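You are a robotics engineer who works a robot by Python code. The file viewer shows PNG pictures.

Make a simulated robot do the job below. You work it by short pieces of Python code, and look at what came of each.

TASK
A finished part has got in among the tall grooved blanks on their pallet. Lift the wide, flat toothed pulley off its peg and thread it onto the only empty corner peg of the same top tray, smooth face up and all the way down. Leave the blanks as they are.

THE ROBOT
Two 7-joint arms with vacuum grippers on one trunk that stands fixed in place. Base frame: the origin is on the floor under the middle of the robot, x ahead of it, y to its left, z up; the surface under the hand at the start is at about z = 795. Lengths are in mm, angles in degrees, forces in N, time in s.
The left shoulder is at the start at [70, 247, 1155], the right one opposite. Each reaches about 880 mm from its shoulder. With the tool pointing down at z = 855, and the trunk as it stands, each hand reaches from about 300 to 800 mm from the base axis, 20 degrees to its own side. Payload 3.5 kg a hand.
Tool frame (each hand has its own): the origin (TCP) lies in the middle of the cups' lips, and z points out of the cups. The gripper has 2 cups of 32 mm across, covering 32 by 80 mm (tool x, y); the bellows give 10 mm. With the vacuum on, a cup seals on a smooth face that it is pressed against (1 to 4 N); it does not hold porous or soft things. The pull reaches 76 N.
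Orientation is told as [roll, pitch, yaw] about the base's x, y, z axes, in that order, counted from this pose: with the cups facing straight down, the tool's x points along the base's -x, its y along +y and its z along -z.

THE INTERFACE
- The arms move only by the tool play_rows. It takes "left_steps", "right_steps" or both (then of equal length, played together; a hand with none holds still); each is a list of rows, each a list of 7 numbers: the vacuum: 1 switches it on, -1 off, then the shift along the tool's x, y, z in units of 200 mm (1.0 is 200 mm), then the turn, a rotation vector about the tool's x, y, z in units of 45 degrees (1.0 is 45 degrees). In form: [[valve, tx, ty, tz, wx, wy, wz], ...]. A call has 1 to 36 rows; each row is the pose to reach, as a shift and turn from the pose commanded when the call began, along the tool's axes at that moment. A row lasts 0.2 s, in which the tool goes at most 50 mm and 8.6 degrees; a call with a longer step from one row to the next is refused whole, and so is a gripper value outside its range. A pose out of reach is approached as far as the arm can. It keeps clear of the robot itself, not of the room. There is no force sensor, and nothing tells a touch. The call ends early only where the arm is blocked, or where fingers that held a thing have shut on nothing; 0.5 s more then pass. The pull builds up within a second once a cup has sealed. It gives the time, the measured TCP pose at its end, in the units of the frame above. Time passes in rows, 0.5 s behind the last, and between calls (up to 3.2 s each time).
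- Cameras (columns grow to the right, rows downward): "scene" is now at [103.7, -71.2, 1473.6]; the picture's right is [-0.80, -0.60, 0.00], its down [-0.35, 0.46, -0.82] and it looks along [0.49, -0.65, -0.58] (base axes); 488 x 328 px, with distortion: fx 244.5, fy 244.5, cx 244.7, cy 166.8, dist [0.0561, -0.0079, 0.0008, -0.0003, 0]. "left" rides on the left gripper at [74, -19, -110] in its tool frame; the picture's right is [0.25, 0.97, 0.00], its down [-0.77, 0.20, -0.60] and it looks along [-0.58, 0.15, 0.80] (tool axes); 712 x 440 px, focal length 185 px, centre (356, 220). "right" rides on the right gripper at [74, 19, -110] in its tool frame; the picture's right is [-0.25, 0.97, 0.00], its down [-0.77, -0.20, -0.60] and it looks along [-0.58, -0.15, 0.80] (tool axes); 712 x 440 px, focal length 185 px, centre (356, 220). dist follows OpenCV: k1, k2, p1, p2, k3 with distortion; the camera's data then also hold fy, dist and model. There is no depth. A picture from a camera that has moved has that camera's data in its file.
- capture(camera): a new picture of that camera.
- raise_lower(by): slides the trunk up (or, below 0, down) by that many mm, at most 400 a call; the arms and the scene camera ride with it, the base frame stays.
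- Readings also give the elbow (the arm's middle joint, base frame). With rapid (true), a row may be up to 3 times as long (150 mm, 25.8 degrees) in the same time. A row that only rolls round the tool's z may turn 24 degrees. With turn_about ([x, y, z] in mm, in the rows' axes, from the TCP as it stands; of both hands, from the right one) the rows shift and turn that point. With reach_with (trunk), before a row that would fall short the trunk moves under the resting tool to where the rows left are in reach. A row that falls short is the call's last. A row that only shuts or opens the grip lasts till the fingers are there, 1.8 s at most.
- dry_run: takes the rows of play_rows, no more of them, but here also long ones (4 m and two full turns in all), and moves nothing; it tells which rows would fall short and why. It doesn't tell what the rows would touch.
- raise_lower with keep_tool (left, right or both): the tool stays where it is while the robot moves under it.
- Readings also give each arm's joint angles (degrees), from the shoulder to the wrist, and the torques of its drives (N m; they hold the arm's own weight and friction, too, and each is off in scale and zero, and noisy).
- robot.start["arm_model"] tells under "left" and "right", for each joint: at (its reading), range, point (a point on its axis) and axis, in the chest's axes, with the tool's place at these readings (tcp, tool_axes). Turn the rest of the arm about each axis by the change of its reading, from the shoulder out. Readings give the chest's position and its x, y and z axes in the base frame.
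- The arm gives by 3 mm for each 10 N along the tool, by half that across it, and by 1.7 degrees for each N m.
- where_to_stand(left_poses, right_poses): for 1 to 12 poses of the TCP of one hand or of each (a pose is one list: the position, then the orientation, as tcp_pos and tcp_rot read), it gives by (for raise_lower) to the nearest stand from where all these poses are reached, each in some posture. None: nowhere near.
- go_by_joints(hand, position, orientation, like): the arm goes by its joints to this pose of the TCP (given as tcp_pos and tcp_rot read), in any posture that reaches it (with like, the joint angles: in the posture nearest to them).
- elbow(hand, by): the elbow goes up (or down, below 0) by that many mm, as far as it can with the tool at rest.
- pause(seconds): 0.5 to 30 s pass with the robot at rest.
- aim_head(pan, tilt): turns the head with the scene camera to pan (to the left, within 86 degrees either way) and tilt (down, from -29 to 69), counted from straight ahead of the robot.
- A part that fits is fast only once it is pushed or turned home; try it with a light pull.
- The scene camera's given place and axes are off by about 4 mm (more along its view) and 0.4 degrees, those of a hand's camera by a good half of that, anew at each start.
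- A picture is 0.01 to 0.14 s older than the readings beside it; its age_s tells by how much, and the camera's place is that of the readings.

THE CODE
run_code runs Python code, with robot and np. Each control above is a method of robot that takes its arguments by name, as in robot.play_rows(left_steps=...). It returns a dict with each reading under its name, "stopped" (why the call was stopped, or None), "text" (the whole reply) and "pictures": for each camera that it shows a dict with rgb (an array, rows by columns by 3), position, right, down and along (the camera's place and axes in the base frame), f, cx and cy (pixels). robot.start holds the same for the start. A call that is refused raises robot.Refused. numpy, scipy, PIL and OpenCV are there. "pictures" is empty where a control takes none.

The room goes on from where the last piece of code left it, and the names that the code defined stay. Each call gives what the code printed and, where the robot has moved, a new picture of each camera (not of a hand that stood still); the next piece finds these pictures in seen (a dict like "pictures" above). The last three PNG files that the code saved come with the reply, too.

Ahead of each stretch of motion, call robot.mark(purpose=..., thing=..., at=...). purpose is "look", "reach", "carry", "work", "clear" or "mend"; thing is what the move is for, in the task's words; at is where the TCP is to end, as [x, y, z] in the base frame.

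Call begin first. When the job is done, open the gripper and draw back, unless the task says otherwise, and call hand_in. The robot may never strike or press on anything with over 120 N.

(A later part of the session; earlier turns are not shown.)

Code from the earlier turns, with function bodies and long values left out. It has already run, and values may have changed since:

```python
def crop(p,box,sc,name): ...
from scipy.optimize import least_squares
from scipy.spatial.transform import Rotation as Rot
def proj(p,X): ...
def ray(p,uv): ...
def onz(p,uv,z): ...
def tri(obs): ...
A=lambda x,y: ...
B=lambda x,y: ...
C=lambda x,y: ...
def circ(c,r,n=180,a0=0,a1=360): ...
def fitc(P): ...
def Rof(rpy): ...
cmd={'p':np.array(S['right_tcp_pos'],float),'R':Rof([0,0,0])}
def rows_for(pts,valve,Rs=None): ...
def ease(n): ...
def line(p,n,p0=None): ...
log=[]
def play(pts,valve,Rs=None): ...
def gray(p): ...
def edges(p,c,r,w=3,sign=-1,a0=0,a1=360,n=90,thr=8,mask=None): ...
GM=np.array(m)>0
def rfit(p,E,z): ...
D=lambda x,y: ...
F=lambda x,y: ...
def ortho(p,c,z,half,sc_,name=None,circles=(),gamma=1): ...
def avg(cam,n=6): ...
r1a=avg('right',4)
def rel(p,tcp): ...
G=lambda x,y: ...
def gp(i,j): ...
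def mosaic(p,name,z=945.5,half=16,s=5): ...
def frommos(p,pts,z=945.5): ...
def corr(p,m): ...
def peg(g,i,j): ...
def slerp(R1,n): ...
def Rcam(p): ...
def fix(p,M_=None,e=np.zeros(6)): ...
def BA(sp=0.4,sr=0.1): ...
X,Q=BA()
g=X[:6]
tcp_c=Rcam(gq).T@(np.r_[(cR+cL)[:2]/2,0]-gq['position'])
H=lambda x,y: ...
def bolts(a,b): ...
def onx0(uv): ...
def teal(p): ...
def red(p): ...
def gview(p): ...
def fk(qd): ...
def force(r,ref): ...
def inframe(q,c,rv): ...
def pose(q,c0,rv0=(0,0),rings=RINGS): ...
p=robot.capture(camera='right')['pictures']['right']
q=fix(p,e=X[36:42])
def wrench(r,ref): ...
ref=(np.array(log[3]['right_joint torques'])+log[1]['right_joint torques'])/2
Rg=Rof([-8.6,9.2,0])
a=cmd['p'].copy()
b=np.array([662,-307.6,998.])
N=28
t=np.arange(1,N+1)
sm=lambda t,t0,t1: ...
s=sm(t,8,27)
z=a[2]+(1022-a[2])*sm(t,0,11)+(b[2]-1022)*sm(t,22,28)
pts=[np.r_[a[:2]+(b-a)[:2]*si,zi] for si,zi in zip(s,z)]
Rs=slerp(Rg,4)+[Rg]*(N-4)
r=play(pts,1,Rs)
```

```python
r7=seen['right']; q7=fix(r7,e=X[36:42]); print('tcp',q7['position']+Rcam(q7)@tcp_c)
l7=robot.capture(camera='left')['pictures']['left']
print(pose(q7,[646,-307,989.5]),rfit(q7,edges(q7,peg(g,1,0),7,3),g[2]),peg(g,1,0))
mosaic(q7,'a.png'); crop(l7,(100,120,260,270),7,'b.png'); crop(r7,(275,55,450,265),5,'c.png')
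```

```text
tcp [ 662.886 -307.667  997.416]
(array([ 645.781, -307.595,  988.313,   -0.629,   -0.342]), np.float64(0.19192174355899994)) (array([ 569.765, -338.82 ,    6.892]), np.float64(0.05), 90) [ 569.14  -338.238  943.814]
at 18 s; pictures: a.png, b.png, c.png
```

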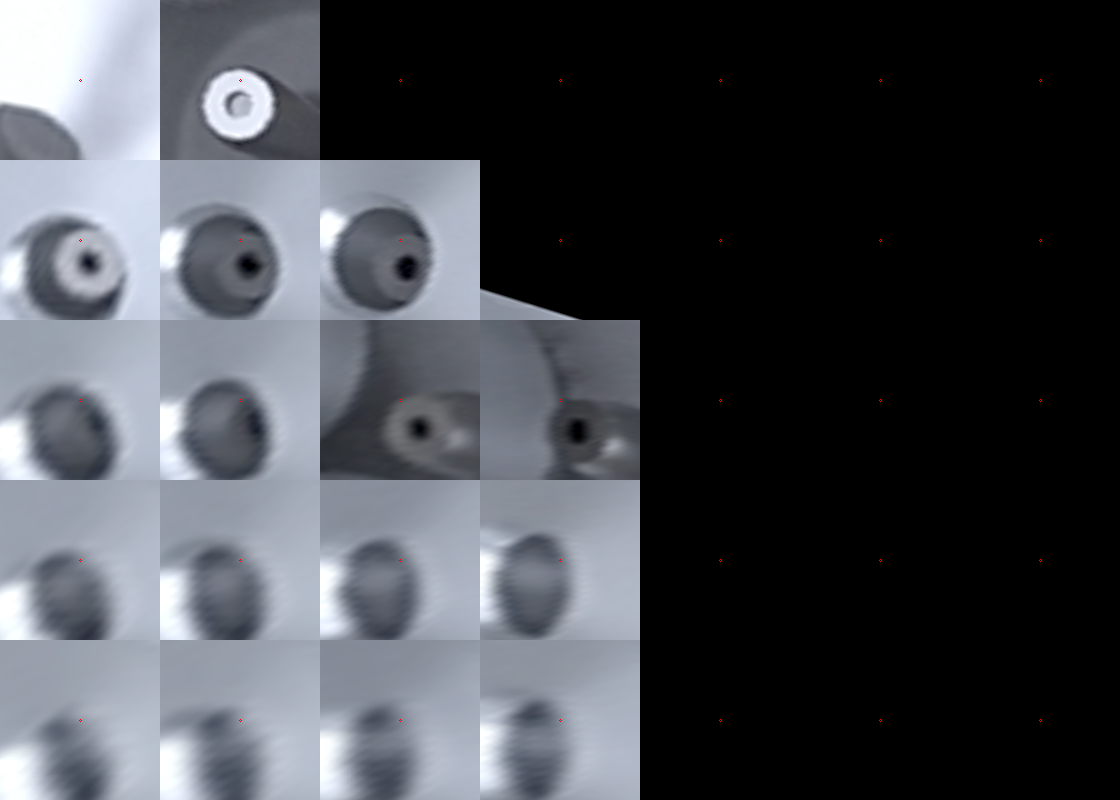

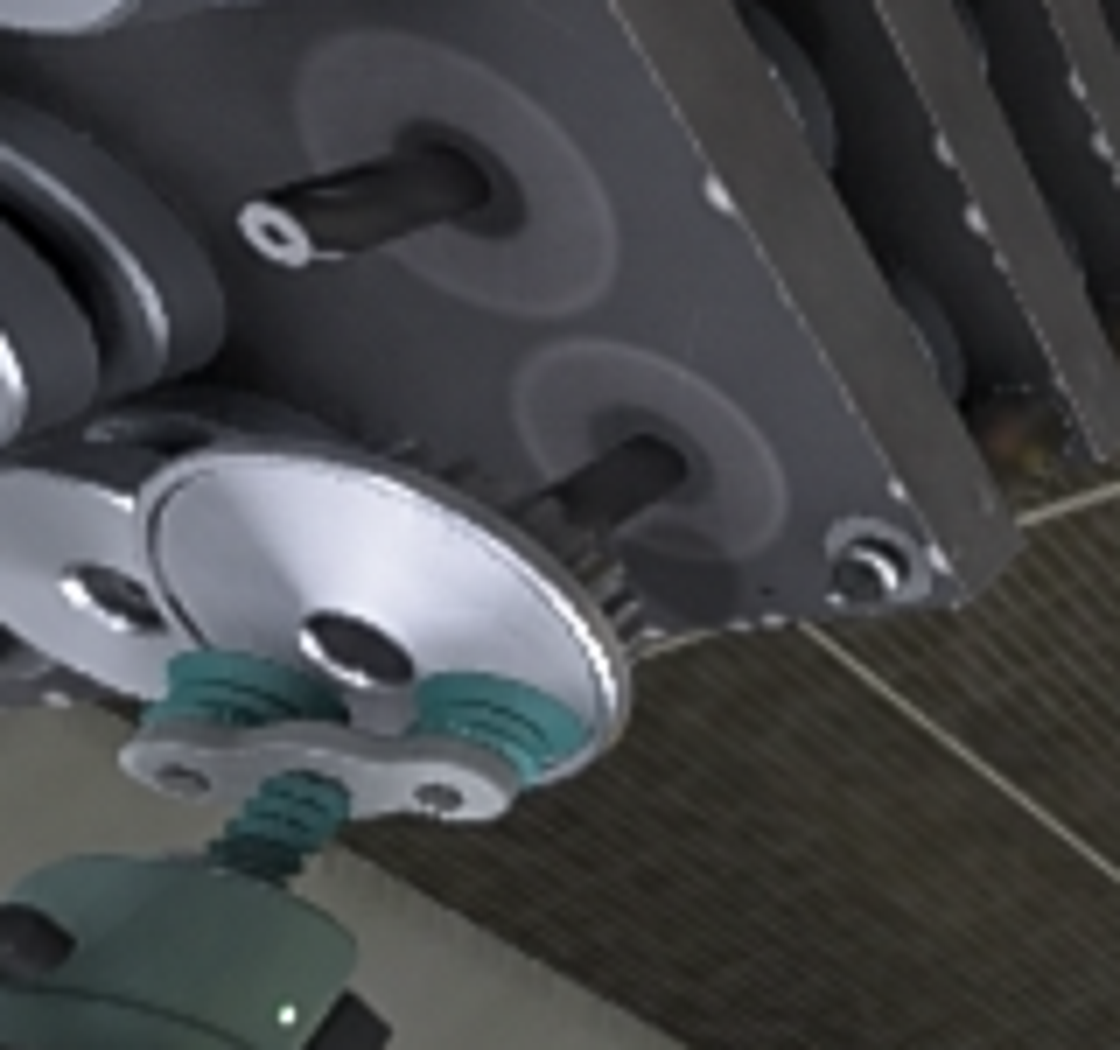

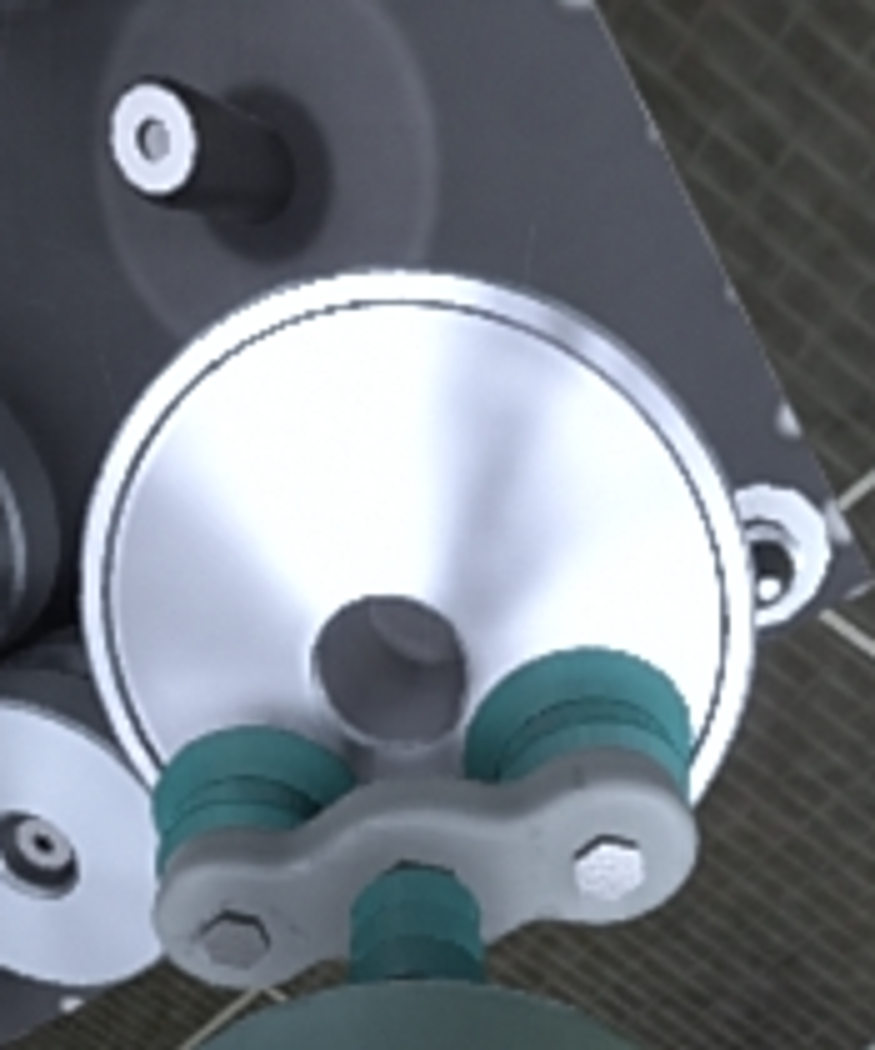

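```python
ob7=frommos(q7,[(238,104),(89,262),(249,264),(407,267),(420,428),(578,431)])
def pnp(p,ob,f=fix):
    r=least_squares(lambda e:np.r_[np.concatenate([(proj(f(p,e=e),peg(g,*ij))[0]-uv)/0.2 for ij,uv in ob]),e[:3]/1.5,e[3:]/0.2],np.zeros(6)); print('pnp',r.x,r.fun.std()); return f(p,e=r.x)
q7b=pnp(r7,ob7); x7=pose(q7b,[646,-307,989])[0]; print(x7,peg(g,0,0))
n7=Rot.from_rotvec([*x7[3:],0],degrees=True).apply([0,0,1]); print('bottom',x7[:3]-28.5*n7)
K=lambda x,y:np.array([275+x/5,55+y/5])
low=[K(*u_) for u_ in [(370,600),(378,630),(398,653),(425,664),(455,660)]]
zb=x7[2]-28.5; Pl=np.array([onz(q7b,u_,zb) for u_ in low]); print('lower bore edge distance from peg axis',np.linalg.norm(Pl[:,:2]-peg(g,0,0)[:2],axis=1))
# cross-check in the left picture
L=lambda x,y:np.array([100+x/7,120+y/7])
ql7=corr(l7,X[12:18]+X[30:36]); d=proj(ql7,peg(g,1,0))[0]-L(275,235); print(d,onz(ql7,L(358,648)+d,x7[2]+7.4),onz(ql7,L(655,460)+d,894))
```

```text
pnp [-0.834  1.454  1.371 -0.072 -0.021 -0.086] 0.4370816054550599
[ 645.434 -306.587  989.019   -0.741   -0.414] [ 646.105 -307.154  943.814]
bottom [ 645.64  -306.956  960.522]
lower bore edge distance from peg axis [10.359 10.237 10.384 10.577 10.597]
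[0.139 0.058] [ 643.778 -305.581  996.419] [ 646.103 -307.314  894.   ]
at 18 s; pictures: none, as the robot has not moved
```

```python
Rg=Rof([-7.9,9.7,0]); ref7=np.array(log[-1]['right_joint torques'])
robot.mark(purpose='carry',thing='toothed pulley',at=[662.7,-308.2,930])
r=play(line([662.7,-308.2,971],6),1,slerp(Rg,3)+[Rg]*3); Fz=force(r,ref7)[0]; print(Fz)
if r['stopped'] is None and r['right_tcp_pos'][2]<972.8 and Fz[2]<12:
    r=play(line([662.7,-308.2,930],9),1); print(force(r,ref7)[0])
```

```text
time: 19.3
left_tcp_pos: [459.1, -4.1, 1139.6]
left_tcp_rot: [0.0, 0.1, 0.0]
left_joint angles: [151.0, -1.5, 51.7, 97.2, 40.6, -55.9, 12.9]
left_joint torques: [14.19, 5.52, 4.23, -6.94, 0.04, -0.06, 0.02]
left_elbow: [257.9, 214.7, 1457.2]
right_tcp_pos: [663.2, -307.9, 971.4]
right_tcp_rot: [-7.8, 9.7, 0.0]
right_joint angles: [118.9, -2.9, -15.8, 61.1, -15.9, -66.9, 7.0]
right_joint torques: [8.03, 5.49, -5.24, 2.42, 0.75, -0.12, 0.19]
right_elbow: [395.2, -237.5, 1302.9]
right joints allow a turn about the tool's z of: [250.0, -240.0]
trunk travel left (down, up): [-651.0, 189.0]
chest position: [0.2, 0.4, 1155.6]
chest axes: [[1.0, 0.0, -0.0006], [0.0, 1.0, 0.0001], [0.0006, -0.0001, 1.0]]
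head pan, tilt: [-53.0, 35.3]
cmd [ 662.7 -308.2  971. ]
[ 1.107  0.348 -0.544]
time: 21.5
left_tcp_pos: [458.9, -4.0, 1139.7]
left_tcp_rot: [0.0, 0.1, 0.0]
left_joint angles: [151.0, -1.5, 51.7, 97.2, 40.6, -55.8, 12.9]
left_joint torques: [13.9, 5.63, 4.21, -6.61, 0.06, 0.01, -0.03]
left_elbow: [257.9, 214.7, 1457.2]
right_tcp_pos: [663.4, -308.4, 931.2]
right_tcp_rot: [-7.8, 9.8, 0.0]
right_joint angles: [114.9, -2.9, -15.7, 60.6, -15.1, -63.5, 7.0]
right_joint torques: [6.06, 5.75, -5.15, 2.54, 0.93, 0.09, 0.2]
right_elbow: [406.7, -235.5, 1278.1]
right joints allow a turn about the tool's z of: [240.0, -240.0]
trunk travel left (down, up): [-651.0, 189.0]
chest position: [-0.1, 0.6, 1155.6]
chest axes: [[1.0, 0.0, -0.0003], [0.0, 1.0, 0.0], [0.0003, 0.0, 1.0]]
head pan, tilt: [-53.0, 35.3]
cmd [ 662.7 -308.2  930. ]
[-0.855  0.979  3.272]
at 22 s; pictures: scene, right
```

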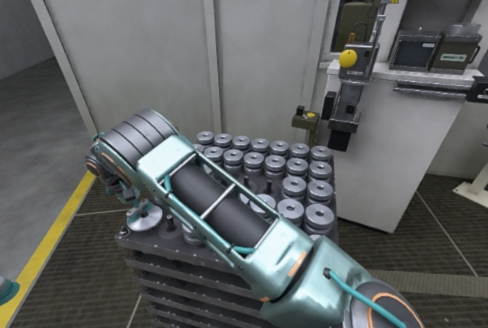

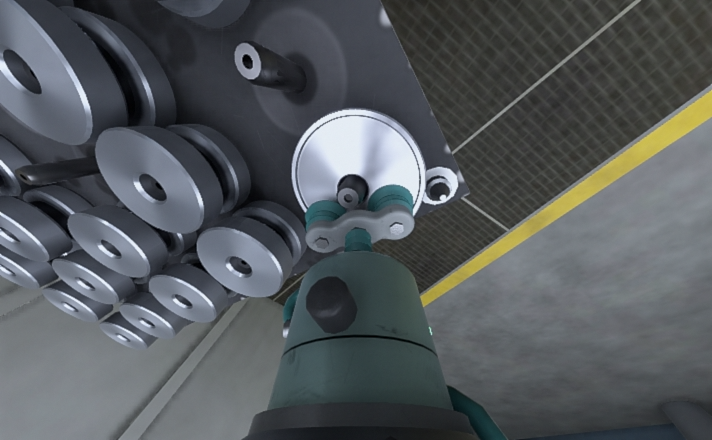

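```python
r8=seen['right']; q8=fix(r8,e=np.array([-0.834,1.454,1.371,-0.072,-0.021,-0.086]))
print(pose(q8,[646,-307,922.4]),rfit(q8,edges(q8,peg(g,1,0),7,3),g[2]),peg(g,1,0))
l8=robot.capture(camera='left')['pictures']['left']; crop(l8,(100,120,260,270),7,'b.png'); crop(r8,(275,95,475,265),5,'a.png')
```

```text
(array([ 646.719, -306.626,  922.614,    0.141,    0.175]), np.float64(0.14374149037555384)) (array([ 569.578, -338.337,    6.845]), np.float64(0.05), 90) [ 569.14  -338.238  943.814]
at 22 s; pictures: b.png, a.png
```

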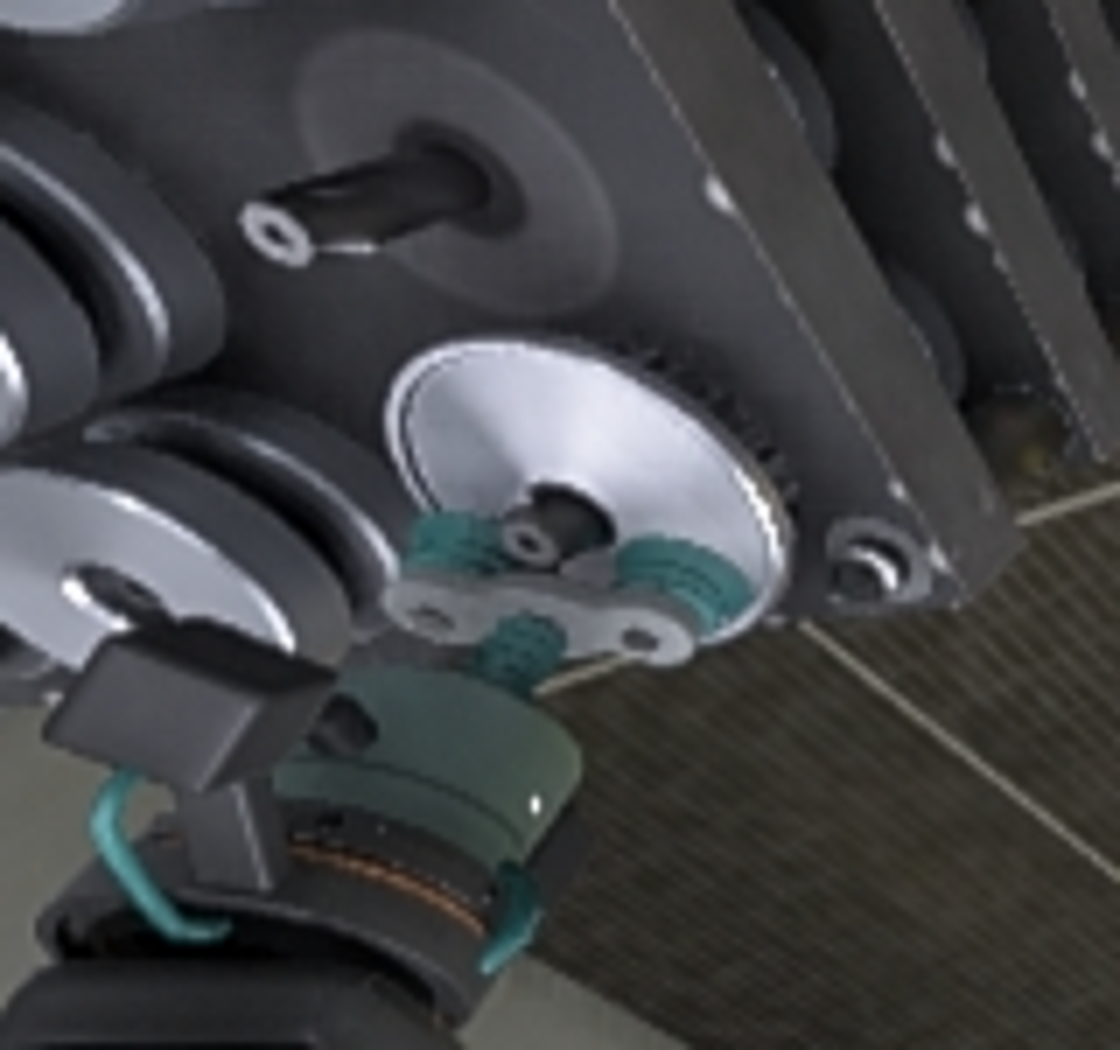

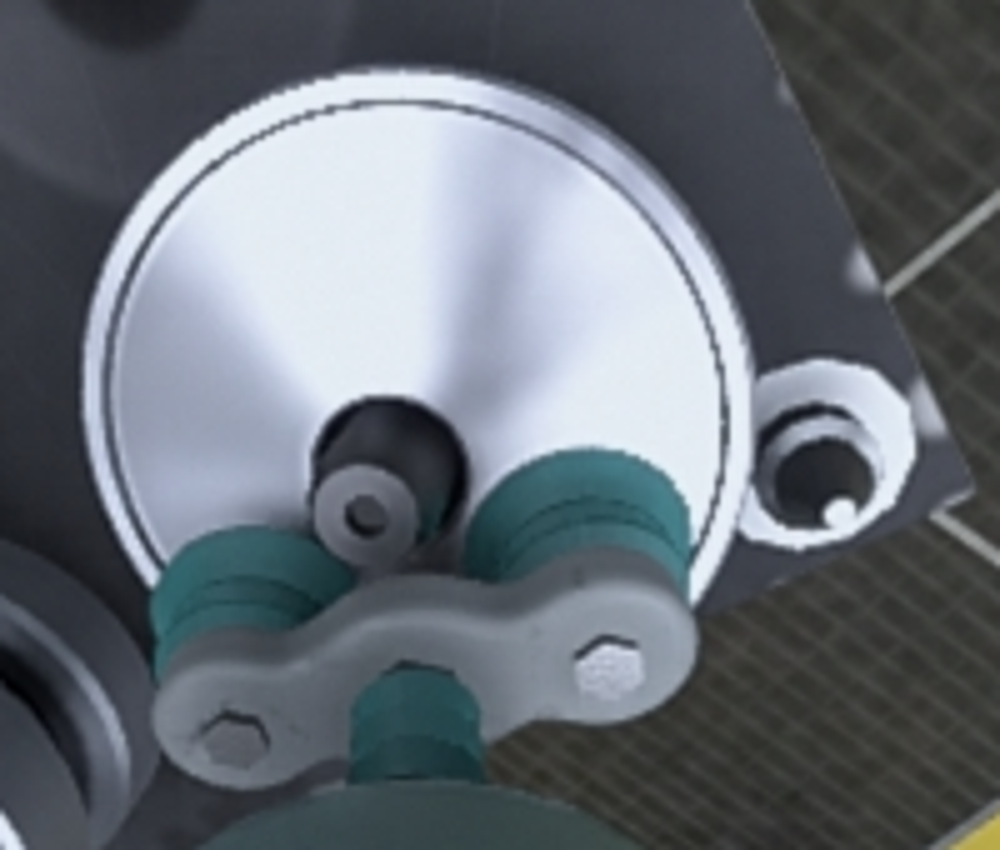

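```python
robot.mark(purpose='clear',thing='toothed pulley',at=[672,-305,1080])
pts=[cmd['p'].copy()]*4+line([672,-305,1080],9)
print(robot.dry_run(right_steps=rows_for(pts,-1))['text'])
r=play(pts,-1)
```

```text
every row is in reach
time: 24.9
left_tcp_pos: [458.7, -4.0, 1139.8]
left_tcp_rot: [0.0, 0.1, 0.0]
left_joint angles: [151.0, -1.5, 51.7, 97.2, 40.6, -55.9, 12.9]
left_joint torques: [14.5, 5.83, 4.35, -7.06, 0.06, -0.01, -0.03]
left_elbow: [257.9, 214.7, 1457.2]
right_tcp_pos: [672.9, -304.6, 1080.0]
right_tcp_rot: [-7.8, 9.8, 0.1]
right_joint angles: [125.2, -1.2, -13.2, 53.1, -15.2, -81.1, 6.5]
right_joint torques: [22.74, -0.3, -1.9, -8.3, -0.06, -0.11, 0.12]
right_elbow: [378.6, -246.5, 1334.7]
right joints allow a turn about the tool's z of: [250.0, -230.0]
trunk travel left (down, up): [-651.0, 189.0]
chest position: [-0.2, 0.5, 1155.6]
chest axes: [[1.0, 0.0, -0.0002], [0.0, 1.0, 0.0001], [0.0002, -0.0001, 1.0]]
head pan, tilt: [-53.0, 35.3]
cmd [ 672. -305. 1080.]
at 25 s; pictures: scene, right
```

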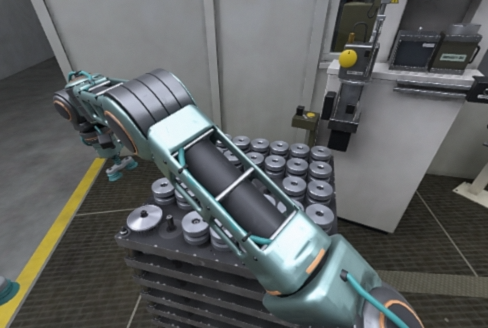

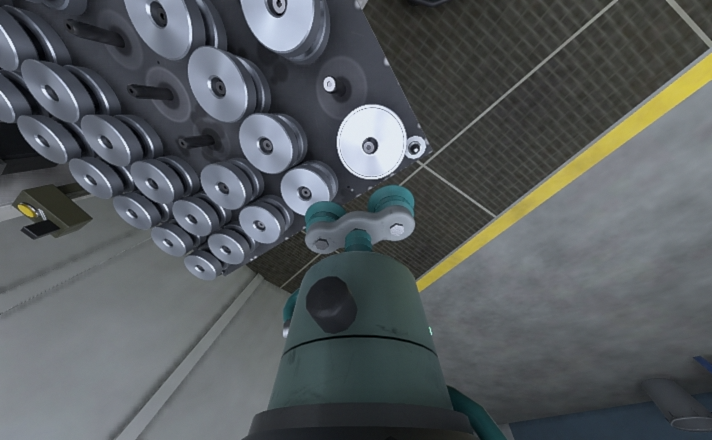

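```python
l9=robot.capture(camera='left')['pictures']['left']; crop(l9,(100,120,260,270),7,'b.png'); crop(seen['scene'],(100,120,350,290),5,'a.png')
q9=fix(seen['right'],e=np.array([-0.834,1.454,1.371,-0.072,-0.021,-0.086]))
print(rfit(q9,edges(q9,[646.3,-307,922.4],48.5,4,mask=GM),922.4),rfit(q9,edges(q9,peg(g,1,0),7,3),g[2]),peg(g,1,0))
```

```text
(array([ 646.403, -305.914,   48.982]), np.float64(0.12), 90) (array([ 568.728, -337.233,    7.006]), np.float64(0.08), 90) [ 569.14  -338.238  943.814]
at 25 s; pictures: b.png, a.png
```

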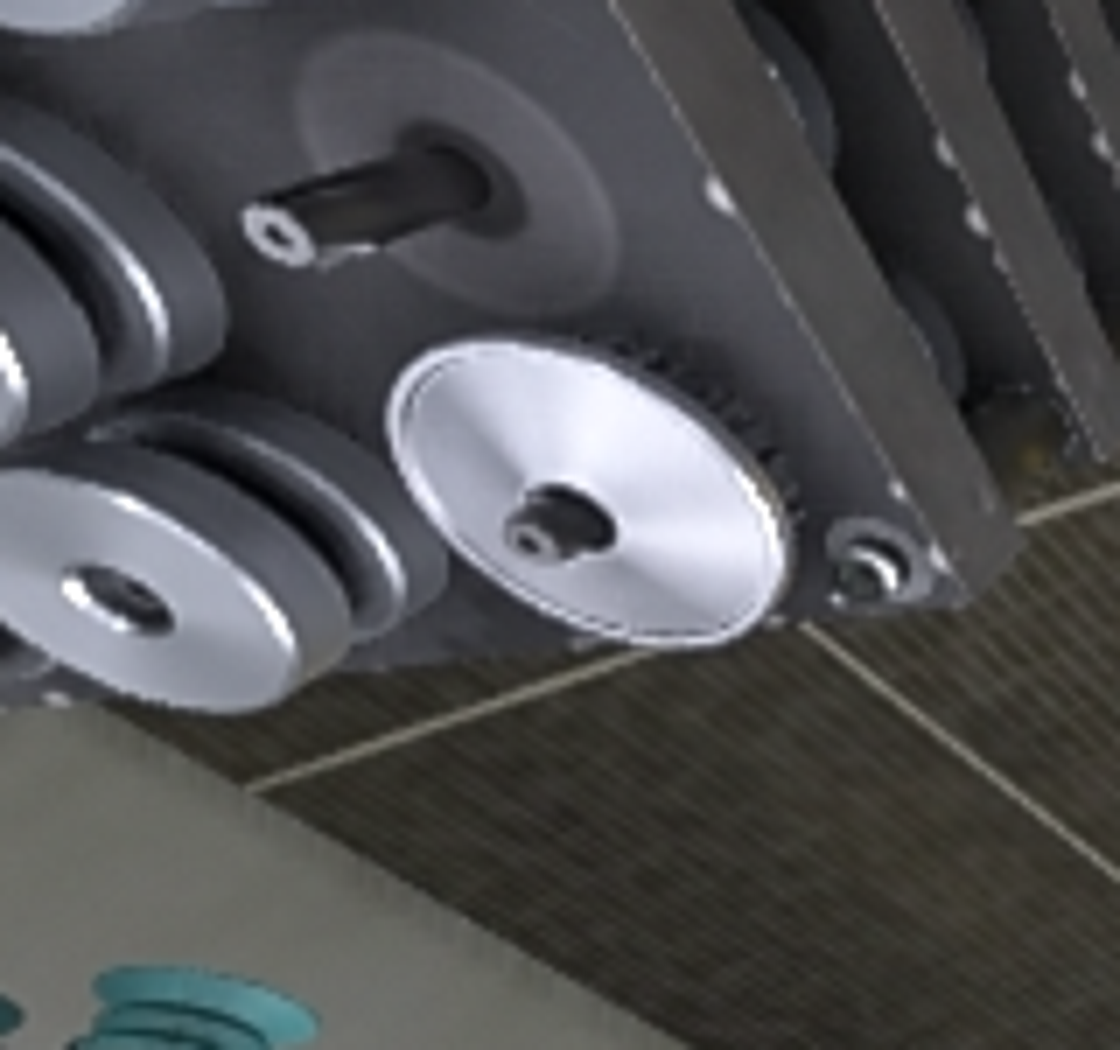

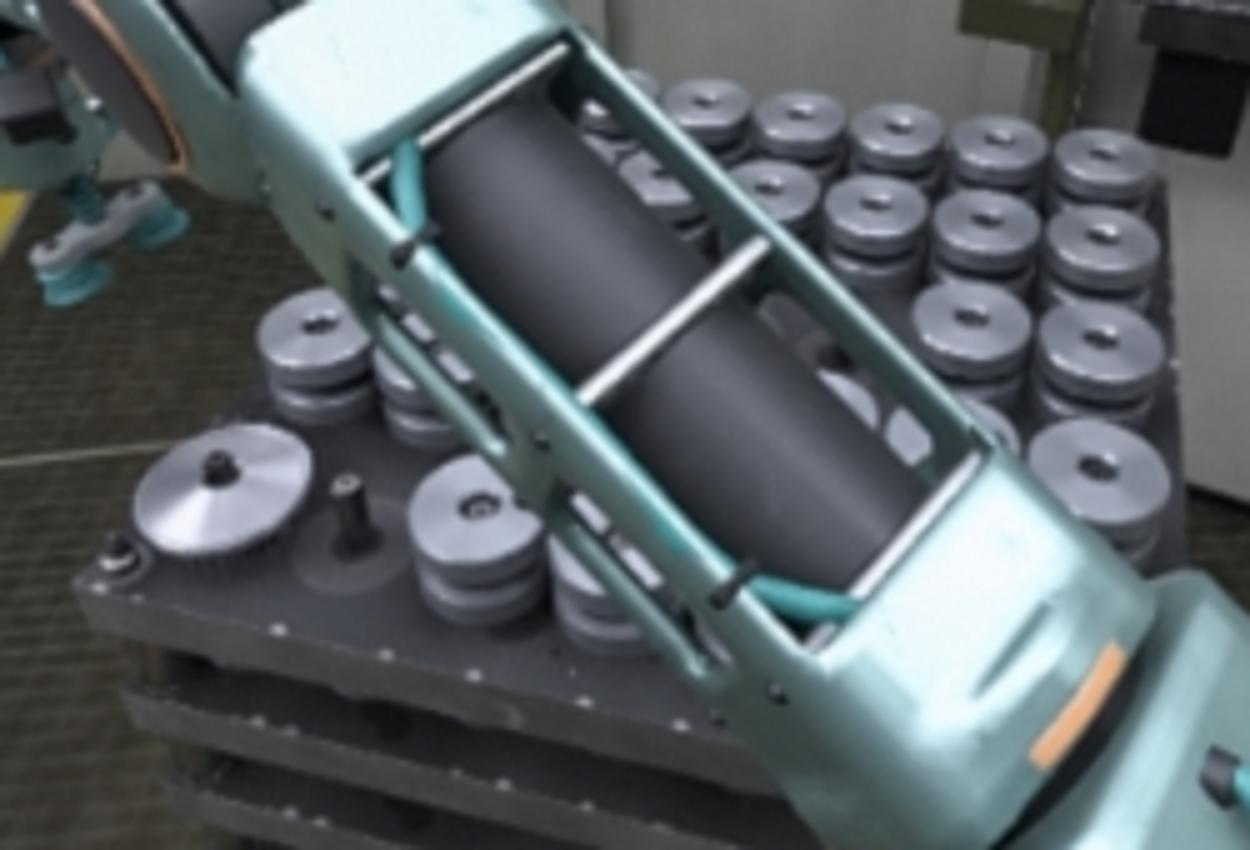

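Request:
hand_in()

```text
Handed in.
```

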